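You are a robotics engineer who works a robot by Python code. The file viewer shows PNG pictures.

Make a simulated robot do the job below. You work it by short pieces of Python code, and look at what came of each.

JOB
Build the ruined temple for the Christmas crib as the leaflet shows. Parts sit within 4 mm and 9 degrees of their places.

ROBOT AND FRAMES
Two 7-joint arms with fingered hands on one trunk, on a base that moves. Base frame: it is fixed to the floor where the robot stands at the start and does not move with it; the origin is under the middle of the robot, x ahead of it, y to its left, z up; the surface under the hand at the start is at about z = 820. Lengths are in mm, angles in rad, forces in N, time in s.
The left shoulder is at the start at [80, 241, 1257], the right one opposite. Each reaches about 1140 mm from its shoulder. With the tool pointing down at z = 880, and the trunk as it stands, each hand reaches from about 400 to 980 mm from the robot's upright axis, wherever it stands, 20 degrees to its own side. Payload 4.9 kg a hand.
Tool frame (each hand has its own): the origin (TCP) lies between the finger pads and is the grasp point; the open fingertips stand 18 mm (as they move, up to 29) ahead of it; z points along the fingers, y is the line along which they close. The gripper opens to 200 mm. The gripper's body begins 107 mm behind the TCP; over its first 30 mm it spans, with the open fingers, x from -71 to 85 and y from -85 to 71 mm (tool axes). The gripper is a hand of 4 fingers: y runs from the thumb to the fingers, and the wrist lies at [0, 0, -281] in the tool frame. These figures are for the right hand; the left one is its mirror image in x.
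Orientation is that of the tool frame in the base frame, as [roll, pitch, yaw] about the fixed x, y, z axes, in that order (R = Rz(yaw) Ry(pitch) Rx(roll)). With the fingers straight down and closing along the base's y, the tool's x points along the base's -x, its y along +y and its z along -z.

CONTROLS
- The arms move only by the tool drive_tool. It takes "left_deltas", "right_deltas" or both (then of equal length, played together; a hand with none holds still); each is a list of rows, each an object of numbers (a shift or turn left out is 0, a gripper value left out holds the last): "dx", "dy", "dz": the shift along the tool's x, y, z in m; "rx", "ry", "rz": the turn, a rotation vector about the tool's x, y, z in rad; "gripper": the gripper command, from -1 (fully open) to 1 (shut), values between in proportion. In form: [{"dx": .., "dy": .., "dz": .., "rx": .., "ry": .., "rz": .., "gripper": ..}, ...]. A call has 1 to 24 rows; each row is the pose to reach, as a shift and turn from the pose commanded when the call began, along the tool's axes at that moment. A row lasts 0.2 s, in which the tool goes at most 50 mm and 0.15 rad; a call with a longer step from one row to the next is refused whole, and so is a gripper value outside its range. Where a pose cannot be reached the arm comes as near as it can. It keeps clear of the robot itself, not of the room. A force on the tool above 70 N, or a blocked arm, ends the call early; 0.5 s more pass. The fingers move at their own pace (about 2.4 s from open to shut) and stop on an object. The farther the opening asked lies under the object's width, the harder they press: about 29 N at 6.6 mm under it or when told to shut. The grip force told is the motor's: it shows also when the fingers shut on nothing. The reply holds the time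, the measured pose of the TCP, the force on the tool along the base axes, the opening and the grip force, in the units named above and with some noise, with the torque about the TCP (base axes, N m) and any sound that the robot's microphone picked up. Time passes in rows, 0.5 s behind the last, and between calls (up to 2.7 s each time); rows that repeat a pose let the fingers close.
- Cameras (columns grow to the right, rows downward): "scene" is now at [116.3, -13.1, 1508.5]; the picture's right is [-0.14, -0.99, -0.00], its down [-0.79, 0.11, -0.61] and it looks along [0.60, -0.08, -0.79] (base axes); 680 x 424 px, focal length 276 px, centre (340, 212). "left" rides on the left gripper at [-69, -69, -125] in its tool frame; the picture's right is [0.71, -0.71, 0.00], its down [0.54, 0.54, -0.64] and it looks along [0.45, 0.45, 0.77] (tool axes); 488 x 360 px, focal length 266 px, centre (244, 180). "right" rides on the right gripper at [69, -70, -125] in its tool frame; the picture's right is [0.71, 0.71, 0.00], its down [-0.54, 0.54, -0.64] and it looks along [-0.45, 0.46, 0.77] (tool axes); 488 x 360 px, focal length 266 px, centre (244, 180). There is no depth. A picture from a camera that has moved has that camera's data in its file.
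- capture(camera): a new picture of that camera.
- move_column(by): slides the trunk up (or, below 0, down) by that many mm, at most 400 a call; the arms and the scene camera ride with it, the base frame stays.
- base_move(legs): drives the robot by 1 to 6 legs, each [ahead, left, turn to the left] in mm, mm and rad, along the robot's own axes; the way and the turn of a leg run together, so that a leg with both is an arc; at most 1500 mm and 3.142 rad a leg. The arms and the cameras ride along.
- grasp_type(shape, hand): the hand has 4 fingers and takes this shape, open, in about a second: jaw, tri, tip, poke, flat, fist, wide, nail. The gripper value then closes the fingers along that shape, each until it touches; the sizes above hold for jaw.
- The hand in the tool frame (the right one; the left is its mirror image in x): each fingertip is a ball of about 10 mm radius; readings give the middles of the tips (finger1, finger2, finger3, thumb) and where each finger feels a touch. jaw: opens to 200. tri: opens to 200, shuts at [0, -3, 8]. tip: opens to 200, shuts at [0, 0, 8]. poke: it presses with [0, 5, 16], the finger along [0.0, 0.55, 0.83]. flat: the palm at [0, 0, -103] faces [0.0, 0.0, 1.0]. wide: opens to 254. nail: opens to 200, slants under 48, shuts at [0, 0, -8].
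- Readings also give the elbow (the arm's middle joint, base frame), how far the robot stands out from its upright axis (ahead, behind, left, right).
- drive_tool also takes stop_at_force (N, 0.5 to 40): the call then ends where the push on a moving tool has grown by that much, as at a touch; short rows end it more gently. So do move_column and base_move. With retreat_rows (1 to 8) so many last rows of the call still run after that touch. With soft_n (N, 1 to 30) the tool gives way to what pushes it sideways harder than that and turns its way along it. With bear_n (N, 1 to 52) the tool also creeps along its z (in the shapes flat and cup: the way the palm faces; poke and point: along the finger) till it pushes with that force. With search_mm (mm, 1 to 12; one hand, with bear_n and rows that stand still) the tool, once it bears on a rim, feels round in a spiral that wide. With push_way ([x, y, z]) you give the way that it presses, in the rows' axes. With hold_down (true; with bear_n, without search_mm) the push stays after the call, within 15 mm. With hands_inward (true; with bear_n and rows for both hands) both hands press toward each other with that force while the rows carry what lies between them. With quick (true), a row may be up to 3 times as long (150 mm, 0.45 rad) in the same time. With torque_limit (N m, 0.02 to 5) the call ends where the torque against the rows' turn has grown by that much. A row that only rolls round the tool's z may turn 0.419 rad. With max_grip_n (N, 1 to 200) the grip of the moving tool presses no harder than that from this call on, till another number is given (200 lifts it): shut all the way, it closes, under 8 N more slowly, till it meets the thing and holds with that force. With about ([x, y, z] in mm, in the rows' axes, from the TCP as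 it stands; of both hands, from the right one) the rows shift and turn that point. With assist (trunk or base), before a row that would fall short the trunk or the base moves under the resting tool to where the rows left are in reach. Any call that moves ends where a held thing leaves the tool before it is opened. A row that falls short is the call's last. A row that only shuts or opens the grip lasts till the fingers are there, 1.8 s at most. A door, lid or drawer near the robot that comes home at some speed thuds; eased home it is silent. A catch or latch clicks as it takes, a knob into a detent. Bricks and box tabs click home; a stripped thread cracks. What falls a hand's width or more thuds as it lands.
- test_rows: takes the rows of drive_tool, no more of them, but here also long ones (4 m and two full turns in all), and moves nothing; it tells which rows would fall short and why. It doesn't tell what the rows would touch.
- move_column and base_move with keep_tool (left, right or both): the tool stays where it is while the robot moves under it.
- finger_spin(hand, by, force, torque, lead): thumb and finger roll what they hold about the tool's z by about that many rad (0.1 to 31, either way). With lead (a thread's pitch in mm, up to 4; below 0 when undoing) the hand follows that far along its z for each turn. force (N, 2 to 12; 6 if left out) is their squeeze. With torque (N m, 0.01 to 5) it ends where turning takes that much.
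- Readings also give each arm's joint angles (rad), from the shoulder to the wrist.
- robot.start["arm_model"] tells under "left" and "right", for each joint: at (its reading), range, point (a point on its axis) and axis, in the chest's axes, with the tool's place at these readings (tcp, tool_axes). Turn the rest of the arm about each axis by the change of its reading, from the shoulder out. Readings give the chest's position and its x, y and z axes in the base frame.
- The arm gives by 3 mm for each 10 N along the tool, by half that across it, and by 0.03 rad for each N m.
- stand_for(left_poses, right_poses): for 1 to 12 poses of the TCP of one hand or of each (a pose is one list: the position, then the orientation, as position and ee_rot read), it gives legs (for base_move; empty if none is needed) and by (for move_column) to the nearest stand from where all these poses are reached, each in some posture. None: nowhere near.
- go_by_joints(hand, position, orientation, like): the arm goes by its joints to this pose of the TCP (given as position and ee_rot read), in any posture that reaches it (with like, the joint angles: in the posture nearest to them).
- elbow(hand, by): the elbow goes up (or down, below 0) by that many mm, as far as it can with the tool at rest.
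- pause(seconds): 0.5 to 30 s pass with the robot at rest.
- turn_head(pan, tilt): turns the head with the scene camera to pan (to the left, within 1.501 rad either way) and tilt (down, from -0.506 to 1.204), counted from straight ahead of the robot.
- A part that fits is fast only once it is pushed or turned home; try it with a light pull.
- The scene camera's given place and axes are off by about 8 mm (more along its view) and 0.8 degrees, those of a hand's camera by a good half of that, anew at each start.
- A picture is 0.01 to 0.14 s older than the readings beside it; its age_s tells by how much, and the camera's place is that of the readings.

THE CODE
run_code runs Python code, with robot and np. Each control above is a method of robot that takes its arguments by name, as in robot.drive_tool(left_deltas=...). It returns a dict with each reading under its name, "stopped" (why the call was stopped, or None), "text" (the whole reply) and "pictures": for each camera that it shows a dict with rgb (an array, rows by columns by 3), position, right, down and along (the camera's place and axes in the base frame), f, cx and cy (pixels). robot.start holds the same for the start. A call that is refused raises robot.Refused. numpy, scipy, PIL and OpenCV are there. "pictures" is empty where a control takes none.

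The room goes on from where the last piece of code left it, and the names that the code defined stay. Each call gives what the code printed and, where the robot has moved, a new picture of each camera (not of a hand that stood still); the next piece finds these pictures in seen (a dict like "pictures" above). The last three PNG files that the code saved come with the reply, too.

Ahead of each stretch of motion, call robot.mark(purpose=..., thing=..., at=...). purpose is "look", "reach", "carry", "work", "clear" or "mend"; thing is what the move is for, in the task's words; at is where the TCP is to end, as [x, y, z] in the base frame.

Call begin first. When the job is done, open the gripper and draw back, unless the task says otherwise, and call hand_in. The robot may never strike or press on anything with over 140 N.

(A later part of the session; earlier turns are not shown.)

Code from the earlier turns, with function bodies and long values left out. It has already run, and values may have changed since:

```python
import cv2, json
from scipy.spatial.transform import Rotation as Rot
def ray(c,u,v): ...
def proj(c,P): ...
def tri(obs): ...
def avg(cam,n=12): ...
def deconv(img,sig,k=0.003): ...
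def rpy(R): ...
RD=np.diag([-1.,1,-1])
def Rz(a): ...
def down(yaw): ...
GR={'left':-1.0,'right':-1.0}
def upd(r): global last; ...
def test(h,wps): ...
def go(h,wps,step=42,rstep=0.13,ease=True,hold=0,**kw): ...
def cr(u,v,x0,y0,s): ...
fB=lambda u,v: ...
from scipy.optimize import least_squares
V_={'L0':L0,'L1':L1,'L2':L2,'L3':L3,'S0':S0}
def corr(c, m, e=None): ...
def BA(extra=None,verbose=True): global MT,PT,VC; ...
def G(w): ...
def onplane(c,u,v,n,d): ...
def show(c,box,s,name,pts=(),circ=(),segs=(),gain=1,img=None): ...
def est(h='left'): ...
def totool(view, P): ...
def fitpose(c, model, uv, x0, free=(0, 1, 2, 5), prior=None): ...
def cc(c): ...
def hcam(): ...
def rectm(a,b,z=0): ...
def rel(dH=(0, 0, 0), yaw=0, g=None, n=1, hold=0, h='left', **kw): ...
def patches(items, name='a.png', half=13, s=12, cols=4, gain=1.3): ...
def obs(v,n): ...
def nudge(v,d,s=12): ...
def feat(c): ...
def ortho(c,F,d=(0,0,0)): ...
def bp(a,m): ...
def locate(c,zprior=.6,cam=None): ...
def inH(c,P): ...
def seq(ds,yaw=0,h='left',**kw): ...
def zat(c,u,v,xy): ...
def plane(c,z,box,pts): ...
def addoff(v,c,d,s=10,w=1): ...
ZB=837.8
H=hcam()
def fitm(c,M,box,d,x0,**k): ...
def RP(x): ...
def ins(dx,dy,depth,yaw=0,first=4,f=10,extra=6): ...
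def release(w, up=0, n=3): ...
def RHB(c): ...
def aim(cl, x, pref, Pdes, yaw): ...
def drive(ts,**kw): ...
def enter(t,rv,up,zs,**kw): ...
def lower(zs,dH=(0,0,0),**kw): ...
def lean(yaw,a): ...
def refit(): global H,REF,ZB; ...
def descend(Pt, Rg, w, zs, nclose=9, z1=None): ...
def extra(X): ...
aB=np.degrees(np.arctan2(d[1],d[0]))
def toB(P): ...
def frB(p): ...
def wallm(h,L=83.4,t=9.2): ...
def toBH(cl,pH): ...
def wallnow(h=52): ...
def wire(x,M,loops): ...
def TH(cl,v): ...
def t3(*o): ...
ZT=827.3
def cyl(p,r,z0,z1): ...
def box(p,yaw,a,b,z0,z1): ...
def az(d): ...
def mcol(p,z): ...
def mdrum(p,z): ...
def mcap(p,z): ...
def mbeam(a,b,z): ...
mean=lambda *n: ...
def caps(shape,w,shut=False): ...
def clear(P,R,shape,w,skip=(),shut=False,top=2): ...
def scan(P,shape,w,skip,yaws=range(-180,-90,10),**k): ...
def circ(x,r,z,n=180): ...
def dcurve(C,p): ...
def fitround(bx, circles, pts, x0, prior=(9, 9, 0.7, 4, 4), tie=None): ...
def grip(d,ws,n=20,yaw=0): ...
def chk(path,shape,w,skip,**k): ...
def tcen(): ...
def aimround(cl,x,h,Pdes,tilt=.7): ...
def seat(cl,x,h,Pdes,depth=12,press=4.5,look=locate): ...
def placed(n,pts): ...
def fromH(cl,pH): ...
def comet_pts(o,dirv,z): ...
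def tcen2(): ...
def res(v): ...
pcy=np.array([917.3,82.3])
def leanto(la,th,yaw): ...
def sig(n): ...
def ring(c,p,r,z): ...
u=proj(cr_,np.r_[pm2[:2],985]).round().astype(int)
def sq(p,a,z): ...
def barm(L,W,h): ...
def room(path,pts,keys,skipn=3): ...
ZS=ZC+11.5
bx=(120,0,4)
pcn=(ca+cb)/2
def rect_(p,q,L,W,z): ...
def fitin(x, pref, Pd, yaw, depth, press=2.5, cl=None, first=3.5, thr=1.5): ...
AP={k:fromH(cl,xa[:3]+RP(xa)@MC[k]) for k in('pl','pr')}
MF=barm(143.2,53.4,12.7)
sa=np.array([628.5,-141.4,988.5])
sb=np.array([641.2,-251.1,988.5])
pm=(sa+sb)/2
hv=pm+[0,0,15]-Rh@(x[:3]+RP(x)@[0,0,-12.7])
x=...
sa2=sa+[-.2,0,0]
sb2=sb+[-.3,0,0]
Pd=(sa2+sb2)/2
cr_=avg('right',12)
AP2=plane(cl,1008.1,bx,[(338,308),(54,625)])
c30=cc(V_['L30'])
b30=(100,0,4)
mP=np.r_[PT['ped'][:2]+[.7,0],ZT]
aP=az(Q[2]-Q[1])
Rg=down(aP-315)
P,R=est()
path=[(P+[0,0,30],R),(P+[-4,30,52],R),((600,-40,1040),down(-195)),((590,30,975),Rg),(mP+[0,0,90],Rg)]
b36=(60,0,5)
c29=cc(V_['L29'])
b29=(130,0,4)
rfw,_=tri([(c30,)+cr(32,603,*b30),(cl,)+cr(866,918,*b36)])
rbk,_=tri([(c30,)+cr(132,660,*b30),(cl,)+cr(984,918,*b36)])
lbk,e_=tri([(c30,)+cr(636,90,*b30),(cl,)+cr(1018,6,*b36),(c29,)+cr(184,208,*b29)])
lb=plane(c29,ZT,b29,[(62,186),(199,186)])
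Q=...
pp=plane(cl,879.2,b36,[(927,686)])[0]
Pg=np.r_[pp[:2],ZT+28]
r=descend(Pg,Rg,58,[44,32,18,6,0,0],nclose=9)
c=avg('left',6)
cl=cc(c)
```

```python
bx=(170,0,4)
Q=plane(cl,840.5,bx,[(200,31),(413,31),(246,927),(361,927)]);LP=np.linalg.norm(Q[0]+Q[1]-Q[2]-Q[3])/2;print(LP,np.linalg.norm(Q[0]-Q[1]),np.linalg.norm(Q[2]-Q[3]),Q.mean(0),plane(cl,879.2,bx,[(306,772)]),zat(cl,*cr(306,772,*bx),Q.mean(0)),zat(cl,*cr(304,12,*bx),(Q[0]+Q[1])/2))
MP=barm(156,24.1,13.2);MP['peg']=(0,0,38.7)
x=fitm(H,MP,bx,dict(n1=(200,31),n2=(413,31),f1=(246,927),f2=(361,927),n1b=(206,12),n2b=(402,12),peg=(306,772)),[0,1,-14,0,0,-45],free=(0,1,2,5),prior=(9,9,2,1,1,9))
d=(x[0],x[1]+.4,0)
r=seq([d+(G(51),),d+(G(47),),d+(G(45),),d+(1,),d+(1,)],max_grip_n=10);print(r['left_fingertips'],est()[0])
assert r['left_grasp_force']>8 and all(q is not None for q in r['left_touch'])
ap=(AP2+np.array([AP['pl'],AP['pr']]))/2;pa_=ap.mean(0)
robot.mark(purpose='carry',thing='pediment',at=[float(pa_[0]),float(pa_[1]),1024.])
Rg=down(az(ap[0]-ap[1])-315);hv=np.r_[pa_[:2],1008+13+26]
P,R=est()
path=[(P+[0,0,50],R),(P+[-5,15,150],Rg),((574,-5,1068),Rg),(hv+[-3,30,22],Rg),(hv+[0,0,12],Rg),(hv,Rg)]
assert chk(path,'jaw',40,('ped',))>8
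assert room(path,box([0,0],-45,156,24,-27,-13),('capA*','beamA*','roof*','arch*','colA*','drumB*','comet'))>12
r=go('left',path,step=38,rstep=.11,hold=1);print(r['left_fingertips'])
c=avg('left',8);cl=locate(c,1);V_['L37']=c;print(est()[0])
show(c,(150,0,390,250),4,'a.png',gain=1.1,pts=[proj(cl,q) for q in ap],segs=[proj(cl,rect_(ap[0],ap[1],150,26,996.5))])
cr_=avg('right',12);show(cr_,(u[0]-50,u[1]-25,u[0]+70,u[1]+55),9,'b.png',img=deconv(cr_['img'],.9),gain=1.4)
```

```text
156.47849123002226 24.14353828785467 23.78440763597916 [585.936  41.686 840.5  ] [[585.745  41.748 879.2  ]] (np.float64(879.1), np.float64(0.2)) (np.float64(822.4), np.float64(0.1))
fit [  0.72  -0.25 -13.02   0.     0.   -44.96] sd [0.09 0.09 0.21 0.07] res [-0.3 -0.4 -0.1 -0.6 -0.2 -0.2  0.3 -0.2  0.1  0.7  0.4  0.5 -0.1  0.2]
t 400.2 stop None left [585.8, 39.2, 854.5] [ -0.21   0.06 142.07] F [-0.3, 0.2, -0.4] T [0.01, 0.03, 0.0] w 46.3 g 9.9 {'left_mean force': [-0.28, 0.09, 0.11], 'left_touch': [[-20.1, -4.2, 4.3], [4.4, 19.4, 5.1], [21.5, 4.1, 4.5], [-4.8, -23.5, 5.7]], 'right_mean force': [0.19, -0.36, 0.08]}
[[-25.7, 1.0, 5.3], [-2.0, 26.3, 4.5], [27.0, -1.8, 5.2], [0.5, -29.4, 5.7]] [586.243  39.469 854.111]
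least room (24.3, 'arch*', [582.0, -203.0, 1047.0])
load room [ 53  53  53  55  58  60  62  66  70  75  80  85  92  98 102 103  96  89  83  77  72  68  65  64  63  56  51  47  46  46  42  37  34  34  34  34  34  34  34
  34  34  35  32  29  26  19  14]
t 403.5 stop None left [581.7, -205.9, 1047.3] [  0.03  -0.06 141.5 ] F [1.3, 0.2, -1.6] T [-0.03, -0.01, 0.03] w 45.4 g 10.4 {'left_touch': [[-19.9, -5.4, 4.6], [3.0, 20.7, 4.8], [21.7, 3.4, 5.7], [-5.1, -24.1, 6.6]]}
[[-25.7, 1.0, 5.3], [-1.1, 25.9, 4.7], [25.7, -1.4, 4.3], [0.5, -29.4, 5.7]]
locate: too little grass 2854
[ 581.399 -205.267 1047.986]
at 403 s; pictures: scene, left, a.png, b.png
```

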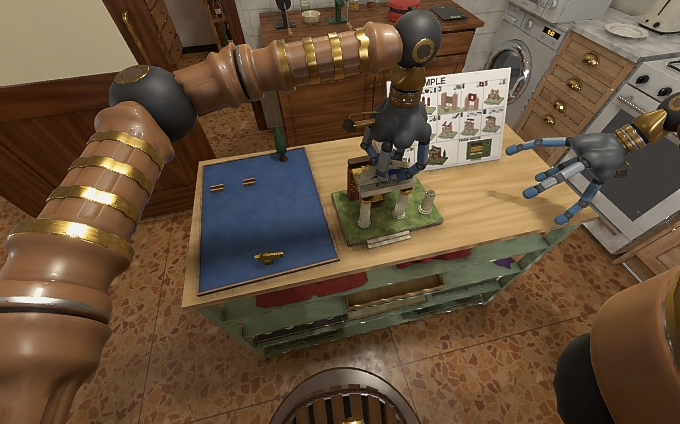

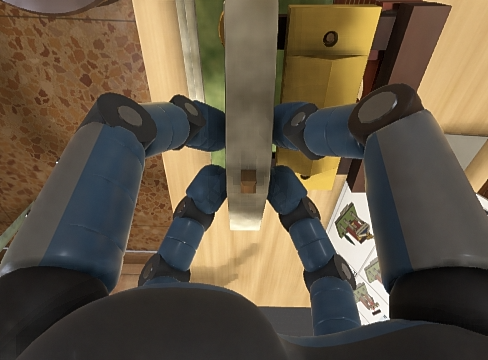

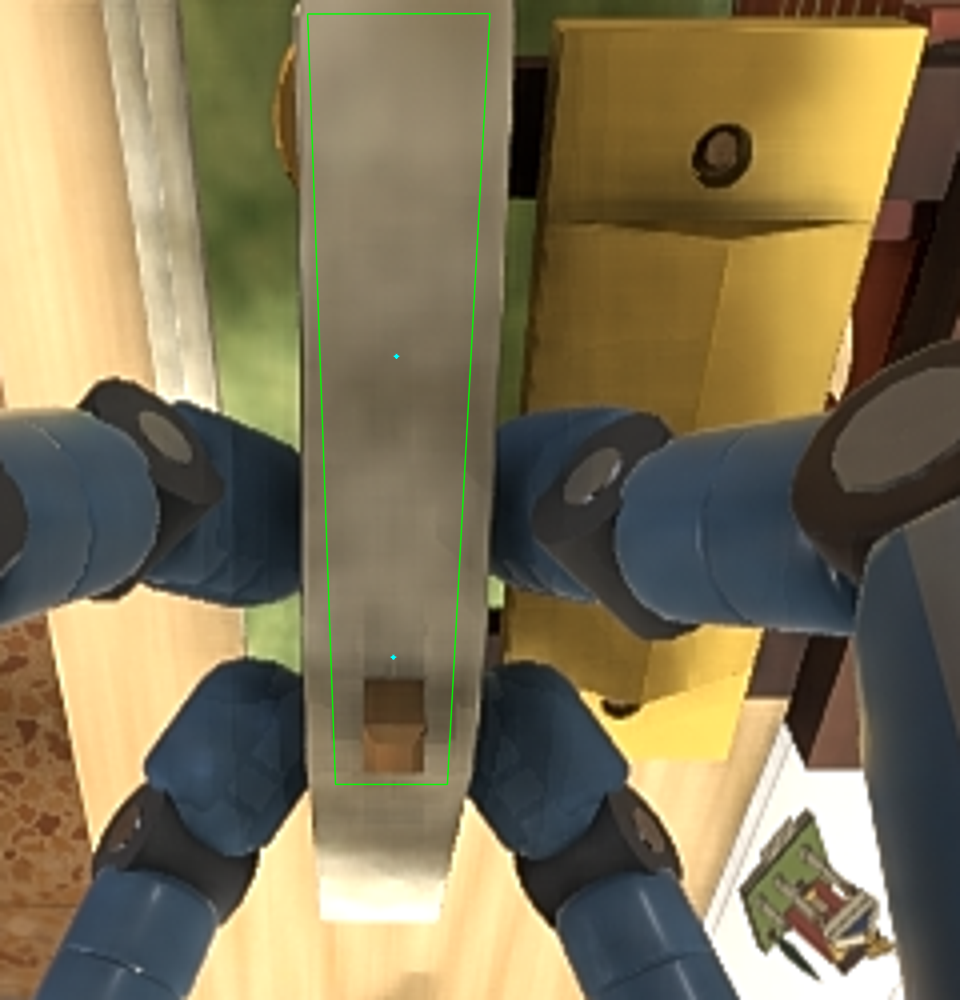

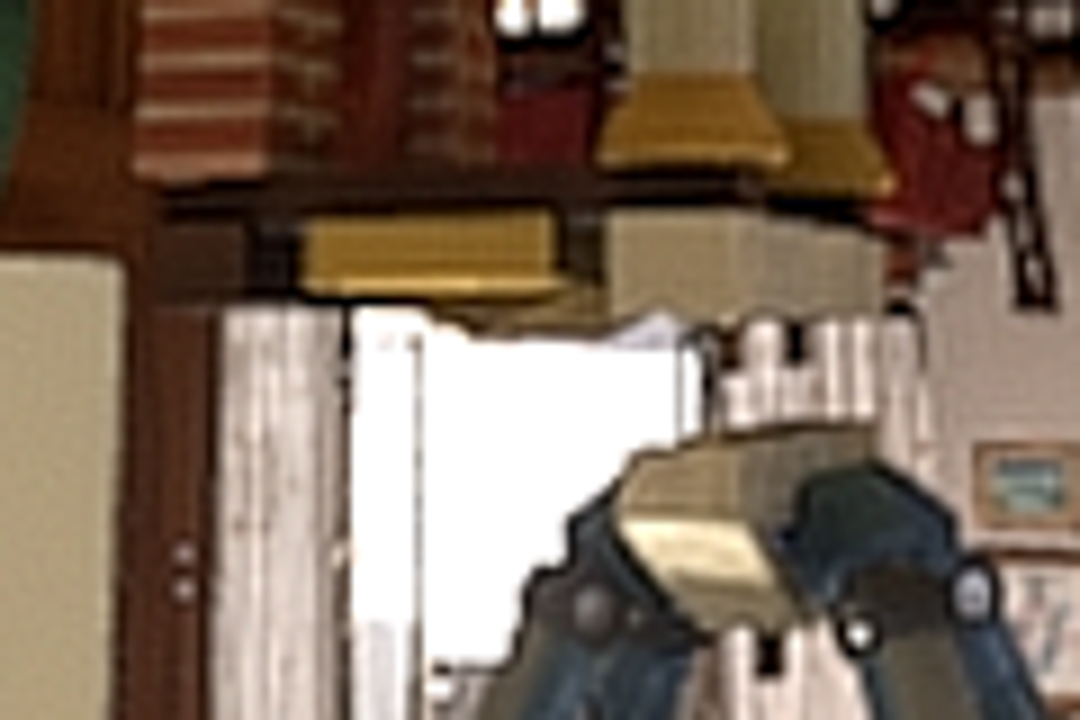

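```python
c=avg('left',16);cl=cc(c)
show(c,(215,0,395,70),7,'a.png',gain=1.3);show(c,(220,160,345,240),9,'b.png',gain=1.0)
c35=locate(V_['L35'],1)
xr=fitm(H,MF,(120,0,4),dict(n1=(774,156),n2=(1007,465),f1=(105,790),f2=(340,932),hn=(790,412),n1b=(757,132),f1b=(121,748)),[-.47,2.47,-6.46,0,-.66,-89.9],free=(0,1,2,3,4,5),prior=(9,9,2,9,3,9))
RF={k:fromH(c35,xr[:3]+RP(xr)@MF[k]) for k in MF};print({k:v.round(1) for k,v in RF.items()})
print({k:((proj(cl,v)-[215,0])*7).round() for k,v in RF.items()})
```

```text
locate [ 0.36 -0.75  0.03] n 10117 ncc 0.94
fit [ -0.57   2.67  -6.14  -0.38  -0.83 -89.94] sd [0.14 0.08 0.29 0.37 0.24 0.11] res [ 0.1  0.1  0.1 -0.3 -0.4  0.6 -0.5  0.   0.4  0.  -0.4  0.1  0.7 -0.7]
{'n1': array([ 600.1, -128.7,  991.2]), 'n2': array([ 653.1, -122.5,  991.2]), 'f1': array([ 616.7, -270.9,  990.7]), 'f2': array([ 669.7, -264.7,  990.8]), 'n1b': array([ 600.1, -128.6,  978.5]), 'n2b': array([ 653.1, -122.4,  978.5]), 'hn': array([ 628.5, -141.9,  991.2]), 'hf': array([ 641.3, -251.5,  990.8]), 'f1b': array([ 616.7, -270.9,  978. ]), 'f2b': array([ 669.7, -264.7,  978.1])}
{'n1': array([548.,  54.]), 'n2': array([1182.,   50.]), 'f1': array([ 427., 1321.]), 'f2': array([ 828., 1321.]), 'n1b': array([529.,  34.]), 'n2b': array([1125.,   31.]), 'hn': array([824., 268.]), 'hf': array([ 645., 1225.]), 'f1b': array([ 419., 1261.]), 'f2b': array([ 804., 1260.])}
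at 403 s; pictures: a.png, b.png
```

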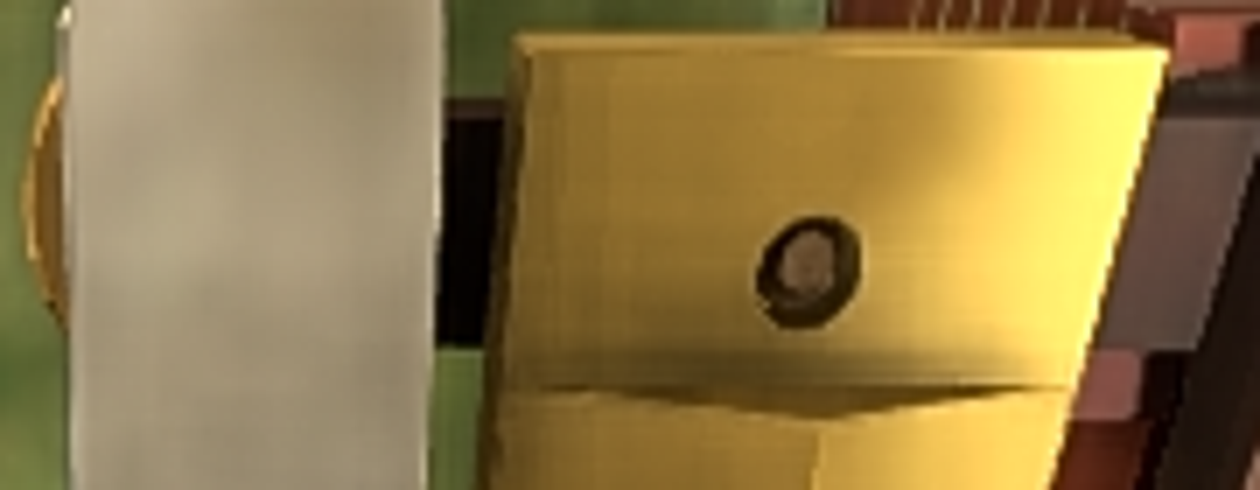

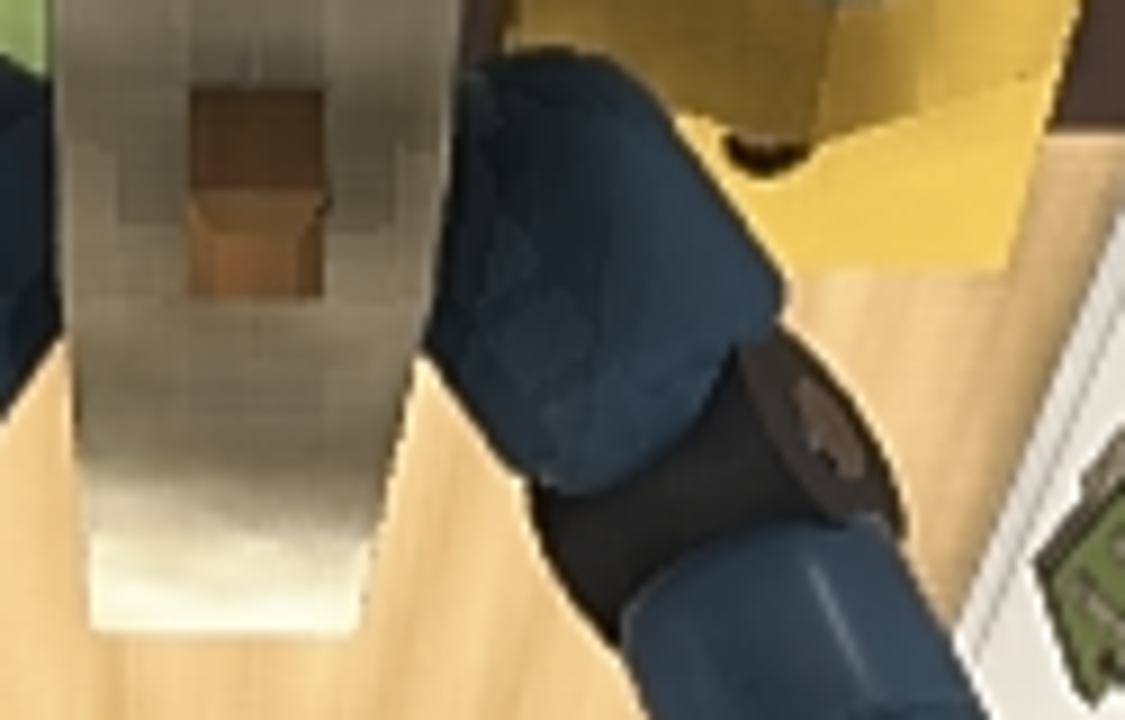

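```python
x_pre=np.array([.72,-.25,-13.02,0,0,-44.96]);bp_=(170,0,4)
def inmodel(x,uv,axis,val):
    Rm_=RP(x);o=(H['position']-x[:3])@Rm_;d=ray(H,*uv)@Rm_;return o+d*(val-o[axis])/d[axis]
pb_=inmodel(x_pre,cr(306,698,*bp_),0,4.1);print('peg base',pb_,[inmodel(x_pre,cr(*p,*bp_),1,s*12.05).round(1) for p,s in(((207,300),1),((406,300),-1),((212,550),1),((400,550),-1))])
MP['pb']=(4.1,0,pb_[2]);MP['peg']=tuple(inmodel(x_pre,cr(306,772,*bp_),0,0)*[0,0,1]);print(MP['peg'])
def fitped(pts,edges,x0,prior=(9,9,1.5,3,3,9)):
    def res(v):
        o=[]
        for k,uv in pts: o+=list((proj(H,v[:3]+RP(v)@MP[k])-uv)/.35)
        for s,uv in edges:
            C=proj(H,np.array([[78,s*12.05,0],[12,s*12.05,27]])@RP(v).T+v[:3]);d=C[1]-C[0];o.append((d[0]*(uv[1]-C[0,1])-d[1]*(uv[0]-C[0,0]))/np.linalg.norm(d)/.35)
        return np.r_[o,(v-x0)/np.array(prior)]
    s=least_squares(res,x0);print('fit',s.x.round(2),'sd',np.sqrt(np.diag(np.linalg.inv(s.jac.T@s.jac))).round(2),(s.fun[:-6]*.35).round(1));return s.x
bA=(215,0,7);bB=(220,160,9)
x=fitped([('f1',cr(90,631,*bB)),('f2',cr(359,634,*bB)),('peg',cr(256,262,*bB)),('pb',cr(258,90,*bB))],[(1,cr(72,10,*bA)),(-1,cr(445,10,*bA)),(1,cr(72,480,*bA)),(-1,cr(425,480,*bA))],np.array([2,-2,-11,0,0,-45.]))
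def locate2(c,obs):
    c0=cc(c)
    def res(d):
        o=dict(c0);o['position']=c0['position']+d
        return np.r_[np.concatenate([(proj(o,P_)-uv)/.4 for P_,uv in obs]),d/[1.5,1.5,.8]]
    s=least_squares(res,np.zeros(3));o=dict(c0);o['position']=c0['position']+s.x;print('locate2',s.x.round(2),(s.fun[:-3]*.4).round(1));return o
cl=locate2(c,[(RF['n1'],cr(530,54,*bA)),(RF['n2'],cr(1168,50,*bA)),(RF['hn'],cr(808,272,*bA)),(RF['f2'],cr(1005,268,*bB))])
for s_,p_ in((30,AP2[0]),(-30,AP2[1])):
    q=fromH(cl,x[:3]+RP(x)@[s_,0,-13.2]);print(q,q-p_)
```

```text
peg base [ 4.1   -0.113 28.038] [array([51. , 12. ,  8.7]), array([ 51.8, -12. ,  11.5]), array([23.8, 12. , 22.1]), array([ 24.6, -12. ,  23.7])]
(np.float64(0.0), np.float64(-0.0), np.float64(38.52428667729944))
fit [  1.96  -2.71 -12.94   0.39   0.62 -46.15] sd [0.39 0.38 0.56 0.28 0.17 0.08] [ 0.2  0.1 -0.2 -0.   0.1 -0.3 -0.2  0.3 -0.3  0.3  0.   0.1]
locate2 [ 1.67  0.15 -1.1 ] [ 0.   0.2 -0.1  0.2  0.1 -0.3  0.1 -0.4]
[ 579.892 -171.435 1021.116] [ 1.131  2.474 13.016]
[ 585.468 -231.172 1021.746] [ 0.058  2.205 13.646]
at 403 s; pictures: none, as the robot has not moved
```

```python
def holeuv(c,P_):
    u_=proj(cc(c),P_);x0,y0=int(u_[0])-16,int(u_[1])-16
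    im=cv2.resize(c['img'][y0:y0+32,x0:x0+32,0].astype(np.float32),None,fx=8,fy=8,interpolation=cv2.INTER_CUBIC)
    m=(im<(np.median(im)+np.percentile(im,1))/2).astype(np.uint8);cn=max(cv2.findContours(m,cv2.RETR_EXTERNAL,cv2.CHAIN_APPROX_NONE)[0],key=len)
    (a,b),ax2,_=cv2.fitEllipse(cv2.convexHull(cn));print('hole',np.round(np.array(ax2)/8,1));return np.array([x0+(a+.5)/8,y0+(b+.5)/8])
print(holeuv(c,RF['hn']),cr(808,272,*bA))
def lookroof(c,zp=None): return locate2(c,[(RF['hn'],holeuv(c,RF['hn']))])
def fitin2(x,pref,Pd,yaw,depth,press,cl,look,first=3.5,thr=1.5):
    t,rv,up=aim(cl,x,pref,Pd,yaw);z0=-t@up
    if z0>first+2:
        r=drive([(t+up*(z0+first)/2,rv*.7),(t+up*first,rv),(t+up*first,rv)])
        cl=look(avg('left',4));t,rv,up=aim(cl,x,pref,Pd,yaw);rv=rv*0
    r=drive([(t+up*z,rv) for z in(2,.5,-1.5,-4,-4,-4)])
    if r['left_mean force'][2]>thr: print('BLOCKED');return False
    cl=look(avg('left',3));t,_,up=aim(cl,x,pref,Pd,yaw);dz=t@up-depth-press
    r=lower([dz*.35,dz*.7,dz*.9,dz,dz,dz]);print(est()[0]);return True
assert np.linalg.norm(holeuv(c,RF['hn'])-cr(808,272,*bA))<.8
robot.mark(purpose='work',thing='pediment onto the architrave pegs',at=[float(pa_[0]),float(pa_[1]),1023.])
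ok=fitin2(x,(0,0,-13.2),AP2.mean(0),az(AP2[0]-AP2[1]),11.6,2.5,cl,lookroof)
c=avg('left',8);cl=lookroof(c);V_['L38']=c;show(c,(150,0,390,250),4,'a.png',gain=1.1)
for s_,p_ in((30,AP2[0]),(-30,AP2[1])):
    q=fromH(cl,x[:3]+RP(x)@[s_,0,-13.2]);print(q,q-p_)
cr_=avg('right',12);show(cr_,(u[0]-50,u[1]-25,u[0]+70,u[1]+55),9,'b.png',img=deconv(cr_['img'],.9),gain=1.4)
```

```text
hole [13.7 17.2]
[330.431  39.136] (330.42857142857144, 38.857142857142854)
hole [13.7 17.2]
shift [ -1.09   2.5  -13.37] turn [-0.77 -0.07  1.05]
t 404.2 stop None left [579.9, -208.5, 1036.8] [ -0.78  -0.11 142.41] F [-0.1, -0.5, -0.8] T [0.0, 0.02, -0.01] w 45.0 g 9.9 {'left_touch': [[-19.4, -4.6, 5.1], [3.7, 21.1, 4.7], [21.0, 3.8, 5.0], [-4.9, -24.4, 5.5]]}
hole [14.1 18.4]
locate2 [ 1.35 -1.14  0.18] [0.1 0.1]
shift [-0.47 -0.65 -3.96] turn [0.06 0.03 0.07]
t 405.6 stop None left [582.4, -207.1, 1028.3] [ -0.66  -0.17 142.41] F [0.5, -0.3, -1.2] T [0.03, 0.0, 0.04] w 45.0 g 9.7 {'left_mean force': [0.21, -0.02, -1.06], 'left_touch': [[-19.6, -5.2, 6.0], [4.1, 21.6, 5.9], [22.3, 3.8, 4.2], [-5.1, -24.3, 6.5]], 'right_mean force': [-0.3, -0.16, 0.14]}
hole [14.7 18.8]
locate2 [ 0.07 -1.32  0.07] [-0.  0.]
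shift [-0.18  0.81  5.4 ] turn [-0.01 -0.04  0.11]
t 406.8 stop None left [582.4, -206.8, 1022.9] [ -0.84   0.06 142.59] F [-0.7, -0.5, 6.5] T [0.06, 0.02, 0.01] w 45.0 g 10.7 {'left_mean force': [-0.51, 0.82, 6.89], 'left_touch': [[-20.2, -5.0, 4.8], [4.2, 20.6, 4.9], [22.1, 4.7, 4.9], [-5.5, -23.7, 6.2]], 'right_mean force': [0.35, -0.03, -0.05]}
[ 582.447 -207.174 1023.088]
hole [15.4 20. ]
locate2 [0.66 0.38 0.05] [ 0. -0.]
[ 579.755 -174.013  997.232] [  0.993  -0.104 -10.868]
[ 586.37  -233.647  997.324] [  0.96   -0.27  -10.776]
at 407 s; pictures: scene, left, a.png, b.png
```

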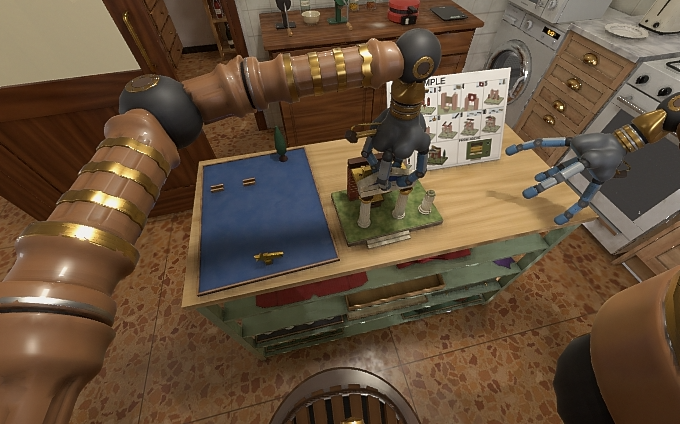

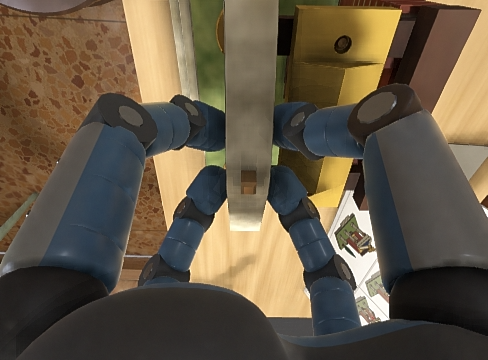

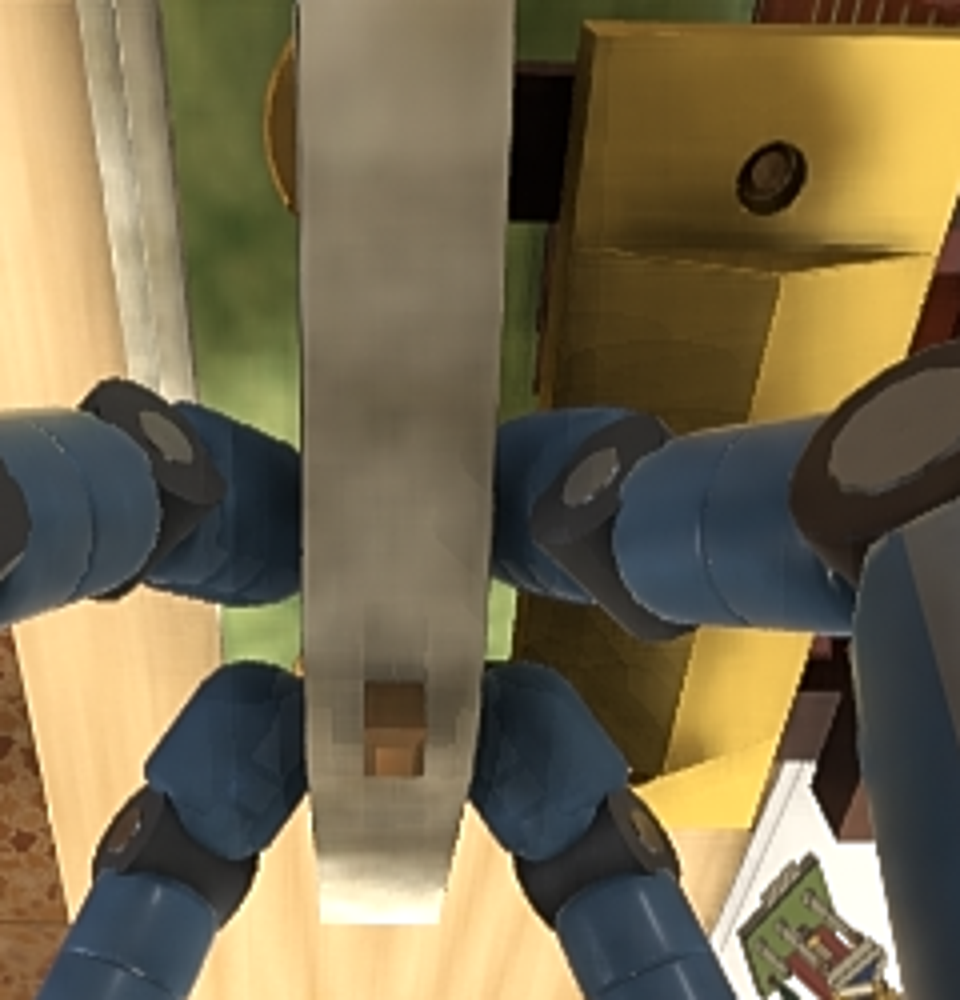

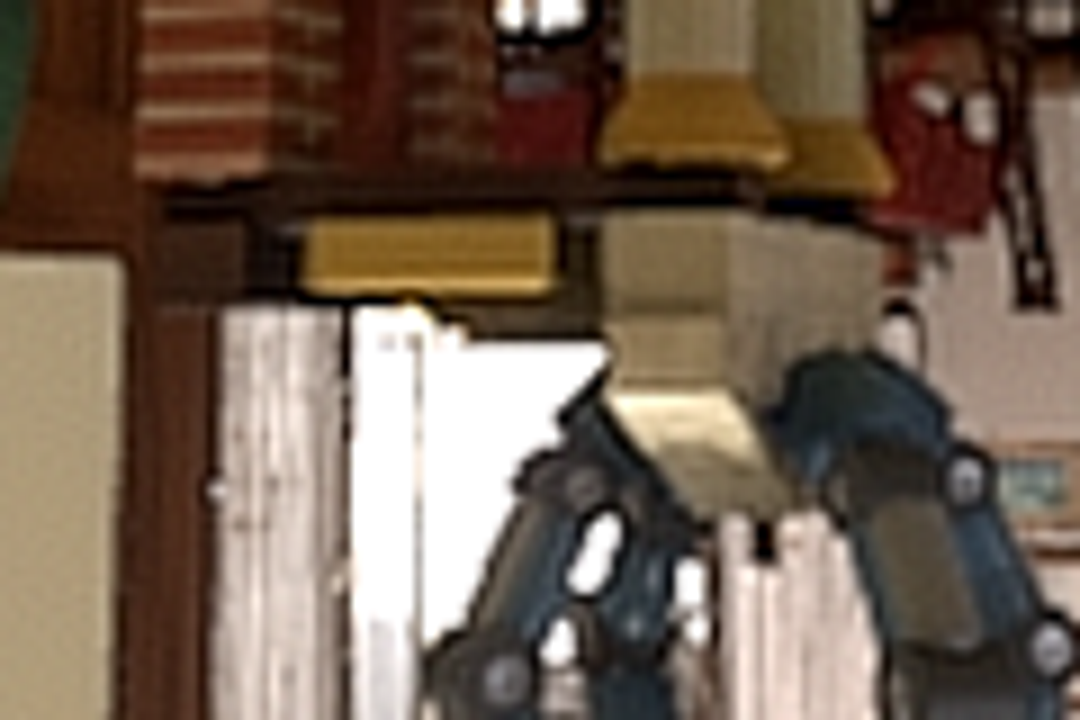

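```python
PP=fromH(cl,x[:3]+RP(x)@MP['peg']);aPed=az(RHB(cl).T@RP(x)@[1,0,0.]);print(PP,aPed)
eP=Rz(aPed)[:,0]
placed('ped',np.vstack([box(PP+eP*s,aPed,4,24,996,996.5+13.2+min(28,(78-abs(s))*.43)) for s in np.arange(-76,77,4.)]+[cyl(PP,5,1035,1048.5)]))
print(clear(np.r_[PT['cy'][:2],ZB+73],down(-128),'jaw',54,(),top=3))
out=[]
for hc in(62,70):
  for la in range(230,320,10):
    for th in(8,12,16):
        for yaw in range(-170,-80,8):
            R_=leanto(la,th,yaw);P_=np.r_[PT['cy'][:2],ZB+hc]-R_[:,2]*6
            m=min(clear(P_+[0,0,dz],R_,'jaw',54,('cyp',),top=1)[0] for dz in(0,25,50));out.append((m,hc,la,th,yaw))
out.sort(reverse=True)
for th in(8,12,16):
    for o in [o for o in out if o[3]==th][:4]: print(o)
show(V_['L20'],(200,180,290,330),6,'a.png',gain=1.6);show(V_['L18'],(130,20,350,200),5,'b.png',gain=1.4)
```

```text
[ 582.909 -203.767 1049.002] 96.32932131785502
[(4.6, 'roof*'), (7.9, 'beamB*'), (18.4, 'pierR')]
((15.7, 'pierR'), 70, 290, 8, -122)
((15.4, 'roof*'), 62, 290, 8, -122)
((15.4, 'pierR'), 70, 280, 8, -122)
((15.4, 'pierR'), 62, 280, 8, -122)
((17.5, 'pierR'), 70, 300, 12, -122)
((17.5, 'pierR'), 70, 290, 12, -122)
((17.5, 'pierR'), 62, 300, 12, -122)
((17.5, 'pierR'), 62, 290, 12, -122)
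((19.2, 'pierR'), 62, 280, 16, -122)
((19.1, 'pierR'), 70, 290, 16, -122)
((19.1, 'pierR'), 70, 280, 16, -122)
((19.1, 'pierR'), 62, 290, 16, -122)
at 407 s; pictures: a.png, b.png
```

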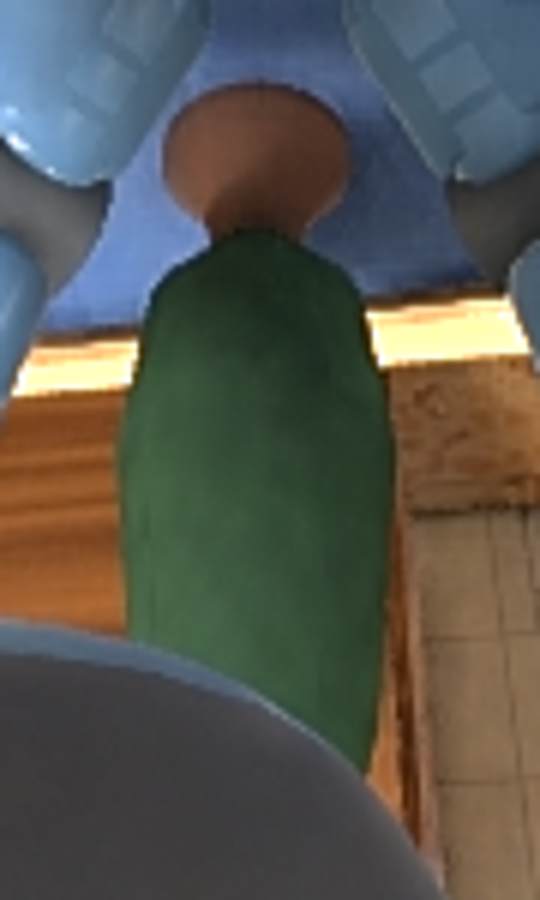

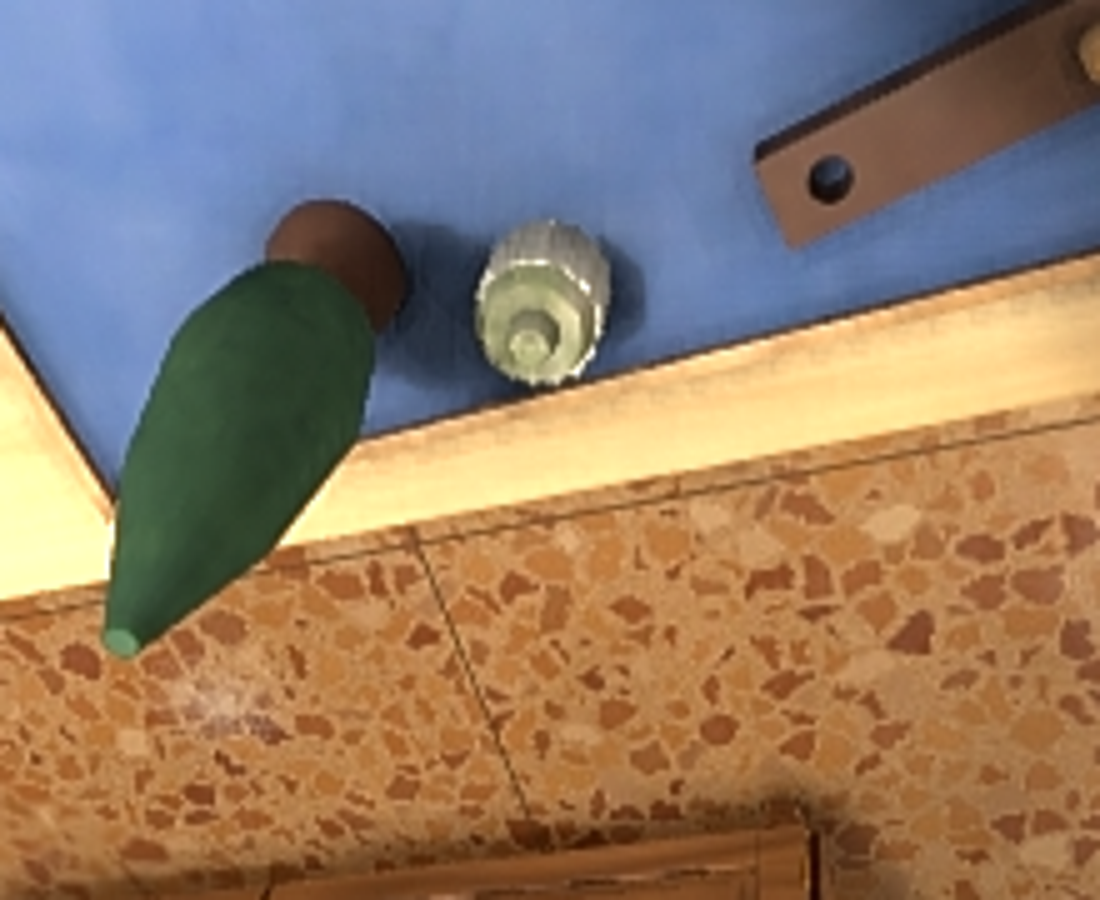

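```python
S_=np.array([80,241,1257.]);res_=[]
for la in range(190,300,10):
  for th in(0,4,6,8,10,12):
    for yaw in range(-146,-108,4):
        R_=leanto(la,th,yaw);P_=np.r_[PT['cy'][:2],ZB+66]-R_[:,2]*6
        m=min(clear(P_+[0,0,dz],R_,'jaw',52,('cyp',),top=1)[0] for dz in(0,20,45));res_.append((m,la,th,yaw,round(np.linalg.norm(P_-R_[:,2]*281-S_))))
for lim in(835,845,850,855,860,870):
    o=max([q for q in res_ if q[4]<=lim]);print(lim,o)
    R_=leanto(*o[1:4]);P_=np.r_[PT['cy'][:2],ZB+66]-R_[:,2]*6
    test('left',[((640,-330,1100),R_),(P_+[0,0,60],R_),(P_,R_)])
```

```text
835 ((9.1, 'pierR'), 210, 6, -122, 834)
every row is in reach
left fingertips at the last pose, as now bent (base frame): [[683.0, -350.0, 904.0], [718.0, -344.0, 908.0], [710.0, -306.0, 909.0], [672.0, -314.0, 904.0]]
845 ((10.8, 'pierR'), 230, 6, -122, 845)
every row is in reach
left fingertips at the last pose, as now bent (base frame): [[683.0, -350.0, 904.0], [718.0, -344.0, 907.0], [710.0, -306.0, 909.0], [672.0, -314.0, 905.0]]
850 ((11.8, 'pierR'), 240, 6, -122, 850)
every row is in reach
left fingertips at the last pose, as now bent (base frame): [[683.0, -350.0, 904.0], [718.0, -344.0, 906.0], [710.0, -306.0, 909.0], [672.0, -314.0, 906.0]]
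855 ((12.6, 'pierR'), 250, 6, -122, 855)
every row is in reach
left fingertips at the last pose, as now bent (base frame): [[683.0, -350.0, 904.0], [718.0, -344.0, 906.0], [710.0, -306.0, 909.0], [672.0, -314.0, 906.0]]
860 ((13.4, 'pierR'), 260, 6, -122, 859)
every row is in reach
left fingertips at the last pose, as now bent (base frame): [[683.0, -350.0, 904.0], [718.0, -344.0, 905.0], [710.0, -306.0, 909.0], [672.0, -314.0, 907.0]]
870 ((15.0, 'pierR'), 270, 8, -122, 870)
left hand would fall short: row 2, 3 (row 2: the arm is stretched; short by 11.0 mm and 0.0 rad; no clear posture reaches the last pose from here; it does with the base 100.0 mm ahead and 0.0 to the left; it does with the tool turned by [-0.14, -0.227, -0.035] rad about the base axes; with assist the robot looks for a place from which the rows are in reach)
left fingertips at the last pose, as now bent (base frame): [[683.0, -350.0, 904.0], [718.0, -344.0, 904.0], [710.0, -306.0, 910.0], [672.0, -314.0, 908.0]]
at 407 s; pictures: scene
```

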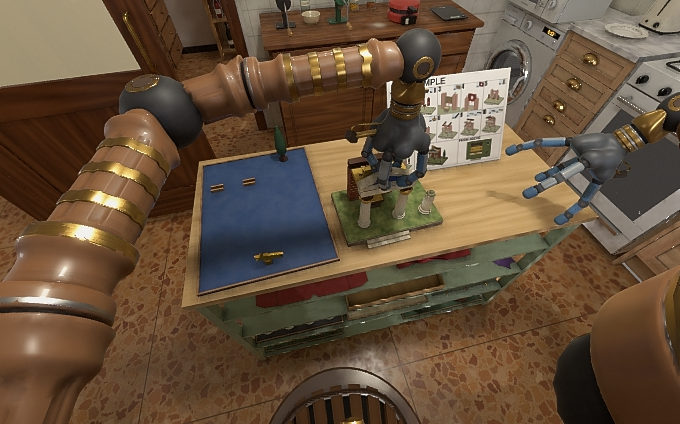

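```python
Rpl=leanto(215,7,-122);Rg=Rz(-40)@Rpl;HG=66
Pg=np.r_[pcy,ZT+HG]-Rg[:,2]*7
test('left',[((700,-40,1085),Rg),(Pg+[0,0,120],Rg),(Pg,Rg)])
robot.mark(purpose='clear',thing='pediment',at=[582,-207,1085])
r=seq([(0,0,2,G(58)),(0,0,3,G(58)),(0,0,4,G(58))])
robot.mark(purpose='reach',thing='cypress',at=Pg.tolist())
P,R=est()
path=[(P+[0,0,35],R),(P+[8,25,58],R),((760,0,1075),Rg),(Pg+[-12,-4,135],Rg),(Pg+[0,0,95],Rg),(Pg+[0,0,36],Rg)]
assert chk(path,'jaw',58,('ped*',))>4
assert chk(path[:2],'jaw',58,())>2
r=go('left',path,step=42,hold=1)
c=avg('left',8);cl=cc(c);V_['L39']=c;print(est()[0],r['left_fingertips'],inH(cl,np.r_[pcy,ZT+HG]))
show(c,(170,20,330,250),4,'a.png',gain=1.5,pts=[proj(cl,np.r_[pcy,969.7])],segs=[ring(cl,pcy,16,ZT),ring(cl,pcy,20,ZT+50)])
```

```text
every row is in reach
left fingertips at the last pose, as now bent (base frame): [[894.0, 73.0, 887.0], [924.0, 56.0, 891.0], [943.0, 90.0, 893.0], [909.0, 109.0, 888.0]]
t 407.9 stop None left [582.4, -207.3, 1024.2] [ -0.78  -0.17 142.41] F [-0.3, 0.2, -0.4] T [-0.01, 0.0, -0.02] w 58.4 g 0.0 {}
least room (12.2, 'roof*', [582.0, -207.0, 1030.0])
least room (3.1, 'ped*', [582.0, -207.0, 1030.0])
t 411.8 stop None left [916.8, 83.6, 934.8] [   2.84    6.47 -161.89] F [0.2, 0.6, 1.0] T [0.02, -0.02, 0.04] w 58.2 g 0.0 {}
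[916.661  84.234 935.465] [[-38.2, 0.6, 8.2], [0.0, 39.1, 8.1], [39.4, -0.4, 8.3], [-0.1, -37.4, 8.2]] [  4.408   0.69  -42.396]
at 412 s; pictures: scene, left, a.png
```

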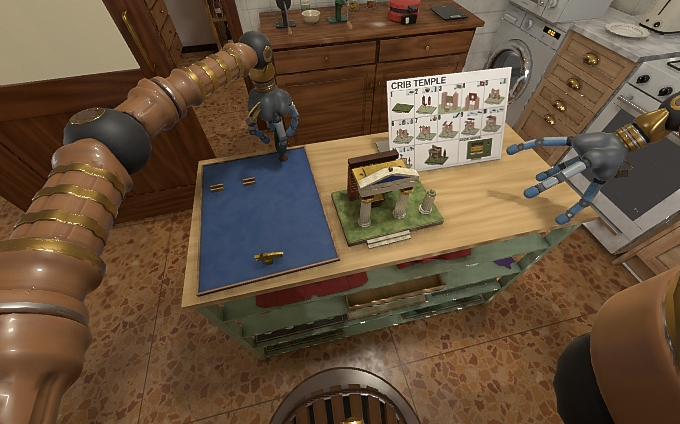

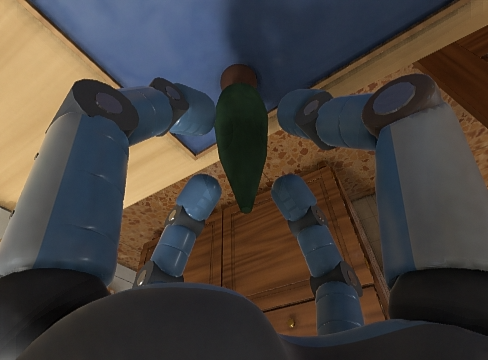

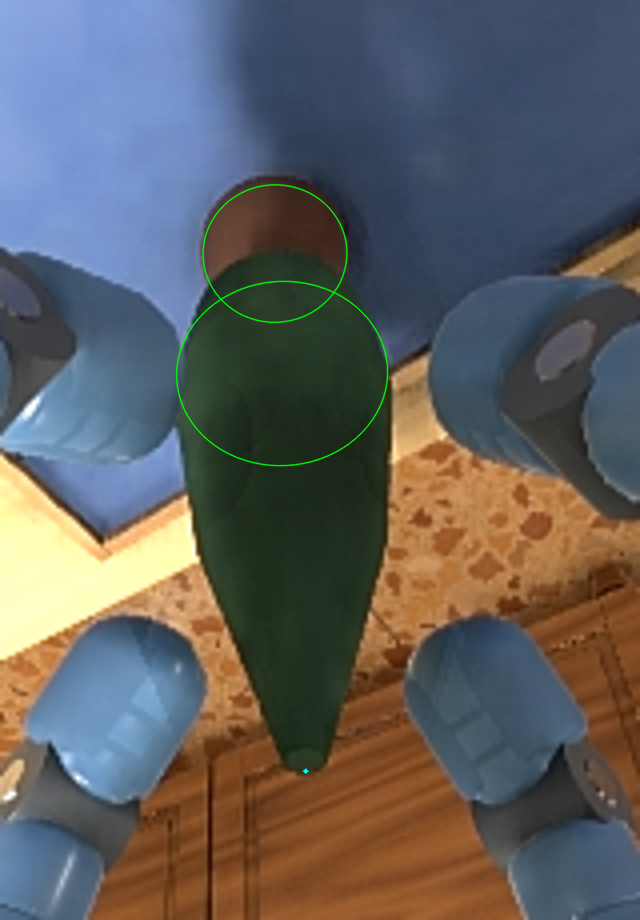

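```python
bx=(170,20,4)
B=plane(cl,ZT+1,bx,[(275,176),(225,197),(203,245),(325,195),(348,245)])[:,:2]
s=least_squares(lambda v:np.linalg.norm(B-v[:2],axis=1)-v[2],[*pcy,16]);print(s.x,s.fun.round(1),zat(cl,*cr(305,761,*bx),s.x[:2]))
pcy2=s.x[:2];RBc=s.x[2]
t=inH(cl,np.r_[pcy2,ZT+HG])+[0,.4,7];print(t)
r=drive([(t*f,(0,0,0),G(w_)) for f,w_ in((.25,58),(.55,58),(.82,56),(.96,52),(1,48))]+[(t,(0,0,0),G(w_)) for w_ in(45,42)]+[(t,(0,0,0),1)]*2,max_grip_n=12);print(r['left_fingertips'],est()[0])
c=avg('left',8);cl=cc(c);show(c,(170,30,330,300),4,'a.png',gain=1.6)
```

```text
[915.38   83.431  15.956] [ 0.1 -0.1  0.  -0.  -0. ] (np.float64(969.7), np.float64(0.2))
[  5.872  -0.572 -35.153]
t 414.6 stop None left [916.1, 81.5, 900.0] [   2.84    6.47 -161.89] F [0.5, -0.3, -0.3] T [-0.01, -0.02, -0.01] w 41.0 g 12.2 {'left_mean force': [0.13, -0.08, 0.02], 'left_touch': [[-18.5, -3.7, 6.2], [-0.3, 15.7, 4.7], [18.4, 0.9, 6.2], [-1.7, -20.2, 7.9]], 'right_mean force': [0.05, -0.02, -0.22]}
[[-25.1, 0.0, 5.8], [-0.4, 22.3, 5.5], [24.8, 0.1, 4.4], [0.0, -27.3, 7.5]] [915.561  82.284 900.115]
at 415 s; pictures: scene, left, a.png
```

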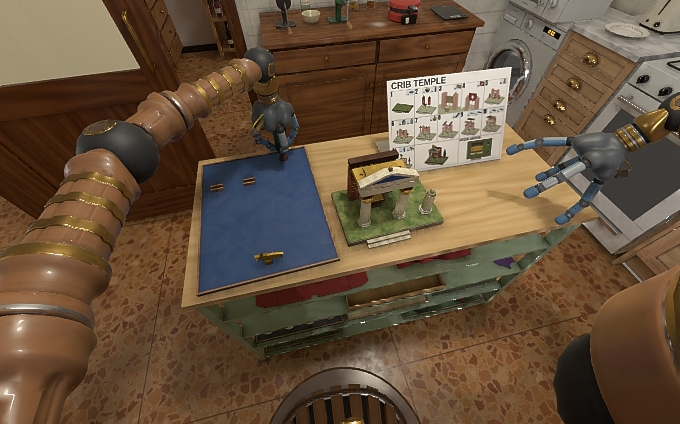

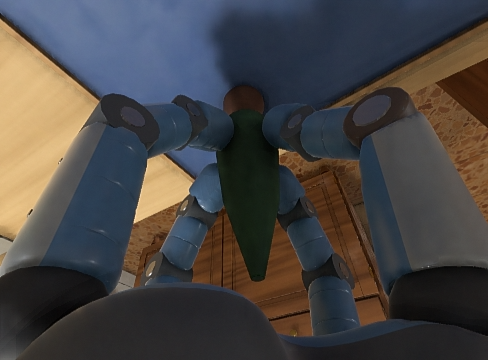

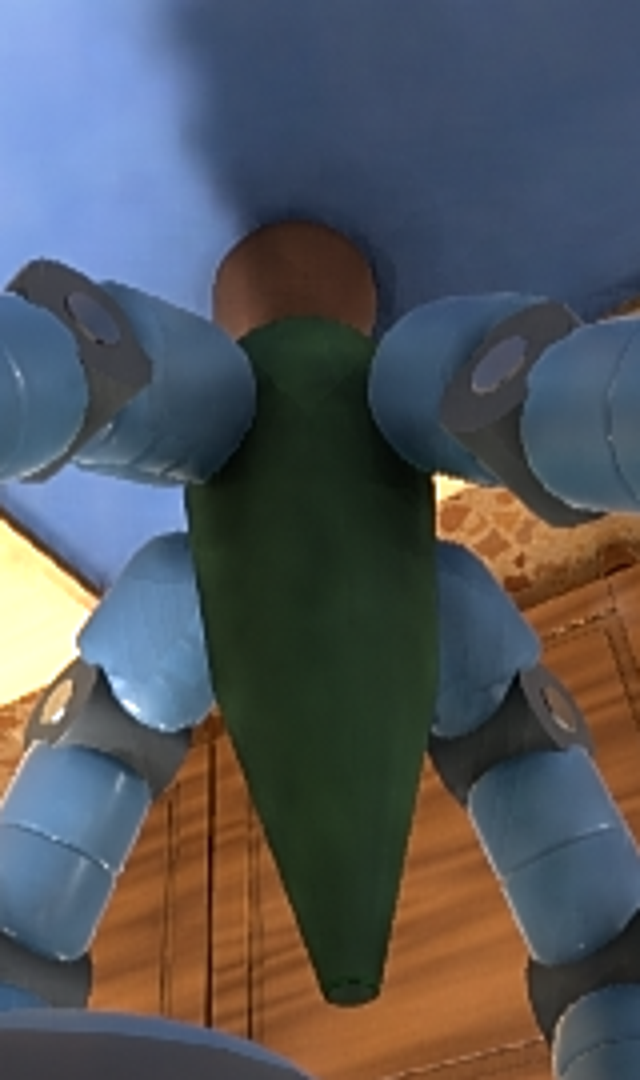

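```python
bx=(170,30,4);up=RHB(cl)@[0,0,1.];rl=-np.degrees(np.arcsin(up[1]));pi_=np.degrees(np.arctan2(up[0],up[2]));print(rl,pi_)
x=fitround(bx,[(16,1,[(297,219),(240,242),(213,295),(352,240),(377,295)])],[(142.4,(353,990))],[8,0,-72,rl,pi_],prior=(9,9,2,4,4),tie=tcen())
pg=PT['cy'].copy();ax=RP(x)@[0,0,1.];Rh=Rpl@RD
Rh=Rot.from_rotvec(np.cross(Rh@ax,[0,0,1.])).as_matrix()@Rh;Rg=Rh@RD;hv=pg+[0,0,14]-Rh@x[:3];print(hv,np.degrees(rpy(Rh)),np.degrees(rpy(Rpl@RD)))
robot.mark(purpose='carry',thing='cypress',at=(hv-[0,0,26]).tolist())
P,R=est()
path=[(P+[-3,0,40],R),((850,55,1010),R),((730,-50,1105),Rg),((686,-270,1108),Rg),(hv+[-8,0,140],Rg),(hv+[-2,-3,60],Rg),(hv+[0,0,20],Rg),(hv,Rg)]
test('left',path)
assert chk(path,'jaw',40,('cyp',))>6
CYP=np.vstack([cyl((0,0),rr,z,z+7.5) for z,rr in zip(np.arange(0,142,7.5),[16,12,10,13,18,19.5,20,20,19.5,18.5,17.5,16,14.5,13,11,9,7,5,3])])@RP(x).T+x[:3]
assert room(path,CYP[::3],('pierL','pierR','rear*','roof*','ped*','beamB*','leaflet'),1)>15
r=go('left',path,step=38,rstep=.11,hold=1);print(r['left_fingertips'])
c=avg('left',8);cl=locate(c,1);V_['L40']=c;print(est()[0],inH(cl,pg))
show(c,(170,30,330,300),4,'a.png',gain=1.4,pts=[proj(cl,pg)],segs=[ring(cl,pg,4,ZB)])
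cr_=avg('right',12);u2=proj(cr_,pg+[0,0,40]).round().astype(int);show(cr_,(u2[0]-50,u2[1]-45,u2[0]+50,u2[1]+65),8,'b.png',img=deconv(cr_['img'],.9),gain=1.4)
```

```text
-2.777974137607226 -6.338850830417595
fit [  6.68  -4.05 -71.48  -1.95  -5.51   0.  ] res [ 0.2 -0.2  0.3 -0.1  0.1  0.1 -0.   0.3  0.3]
[ 698.929 -329.69   940.763] [   1.961    5.507 -121.927] [   2.747    6.441 -121.845]
every row is in reach
left fingertips at the last pose, as now bent (base frame): [[685.0, -351.0, 933.0], [718.0, -342.0, 937.0], [712.0, -309.0, 938.0], [676.0, -316.0, 933.0]]
least room (13.4, 'roof*', [699.0, -330.0, 941.0])
load room [278 278 277 277 273 267 260 254 248 241 235 229 223 217 210 201 193 185 176 168 160 152 145 138 129 121 113 105  97  90  84  78  74  66  59  53  48  44  43
  41  41  41  41  41  41  41  42  42  42  42  42  42  42  42  43  42  38  35  35  37  42  49  50  49  49  49  47  47  47  48  47  47  47  47  47  47  47]
t 419.6 stop None left [700.2, -330.0, 940.3] [   1.75    5.39 -121.73] F [0.4, -0.6, -0.3] T [-0.01, 0.01, 0.0] w 41.0 g 12.3 {'left_touch': [[-17.7, -3.6, 6.9], [-1.3, 15.7, 5.2], [17.8, 0.5, 6.3], [-0.6, -19.8, 7.2]]}
[[-25.1, 0.0, 5.8], [-0.4, 22.3, 5.5], [24.9, -0.8, 6.5], [0.0, -27.3, 7.5]]
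locate [ 0.2  -1.64 -0.74] n 18211 ncc 0.82
[ 699.352 -329.674  940.344] [  6.973  -5.106 -84.698]
at 420 s; pictures: scene, left, a.png, b.png
```

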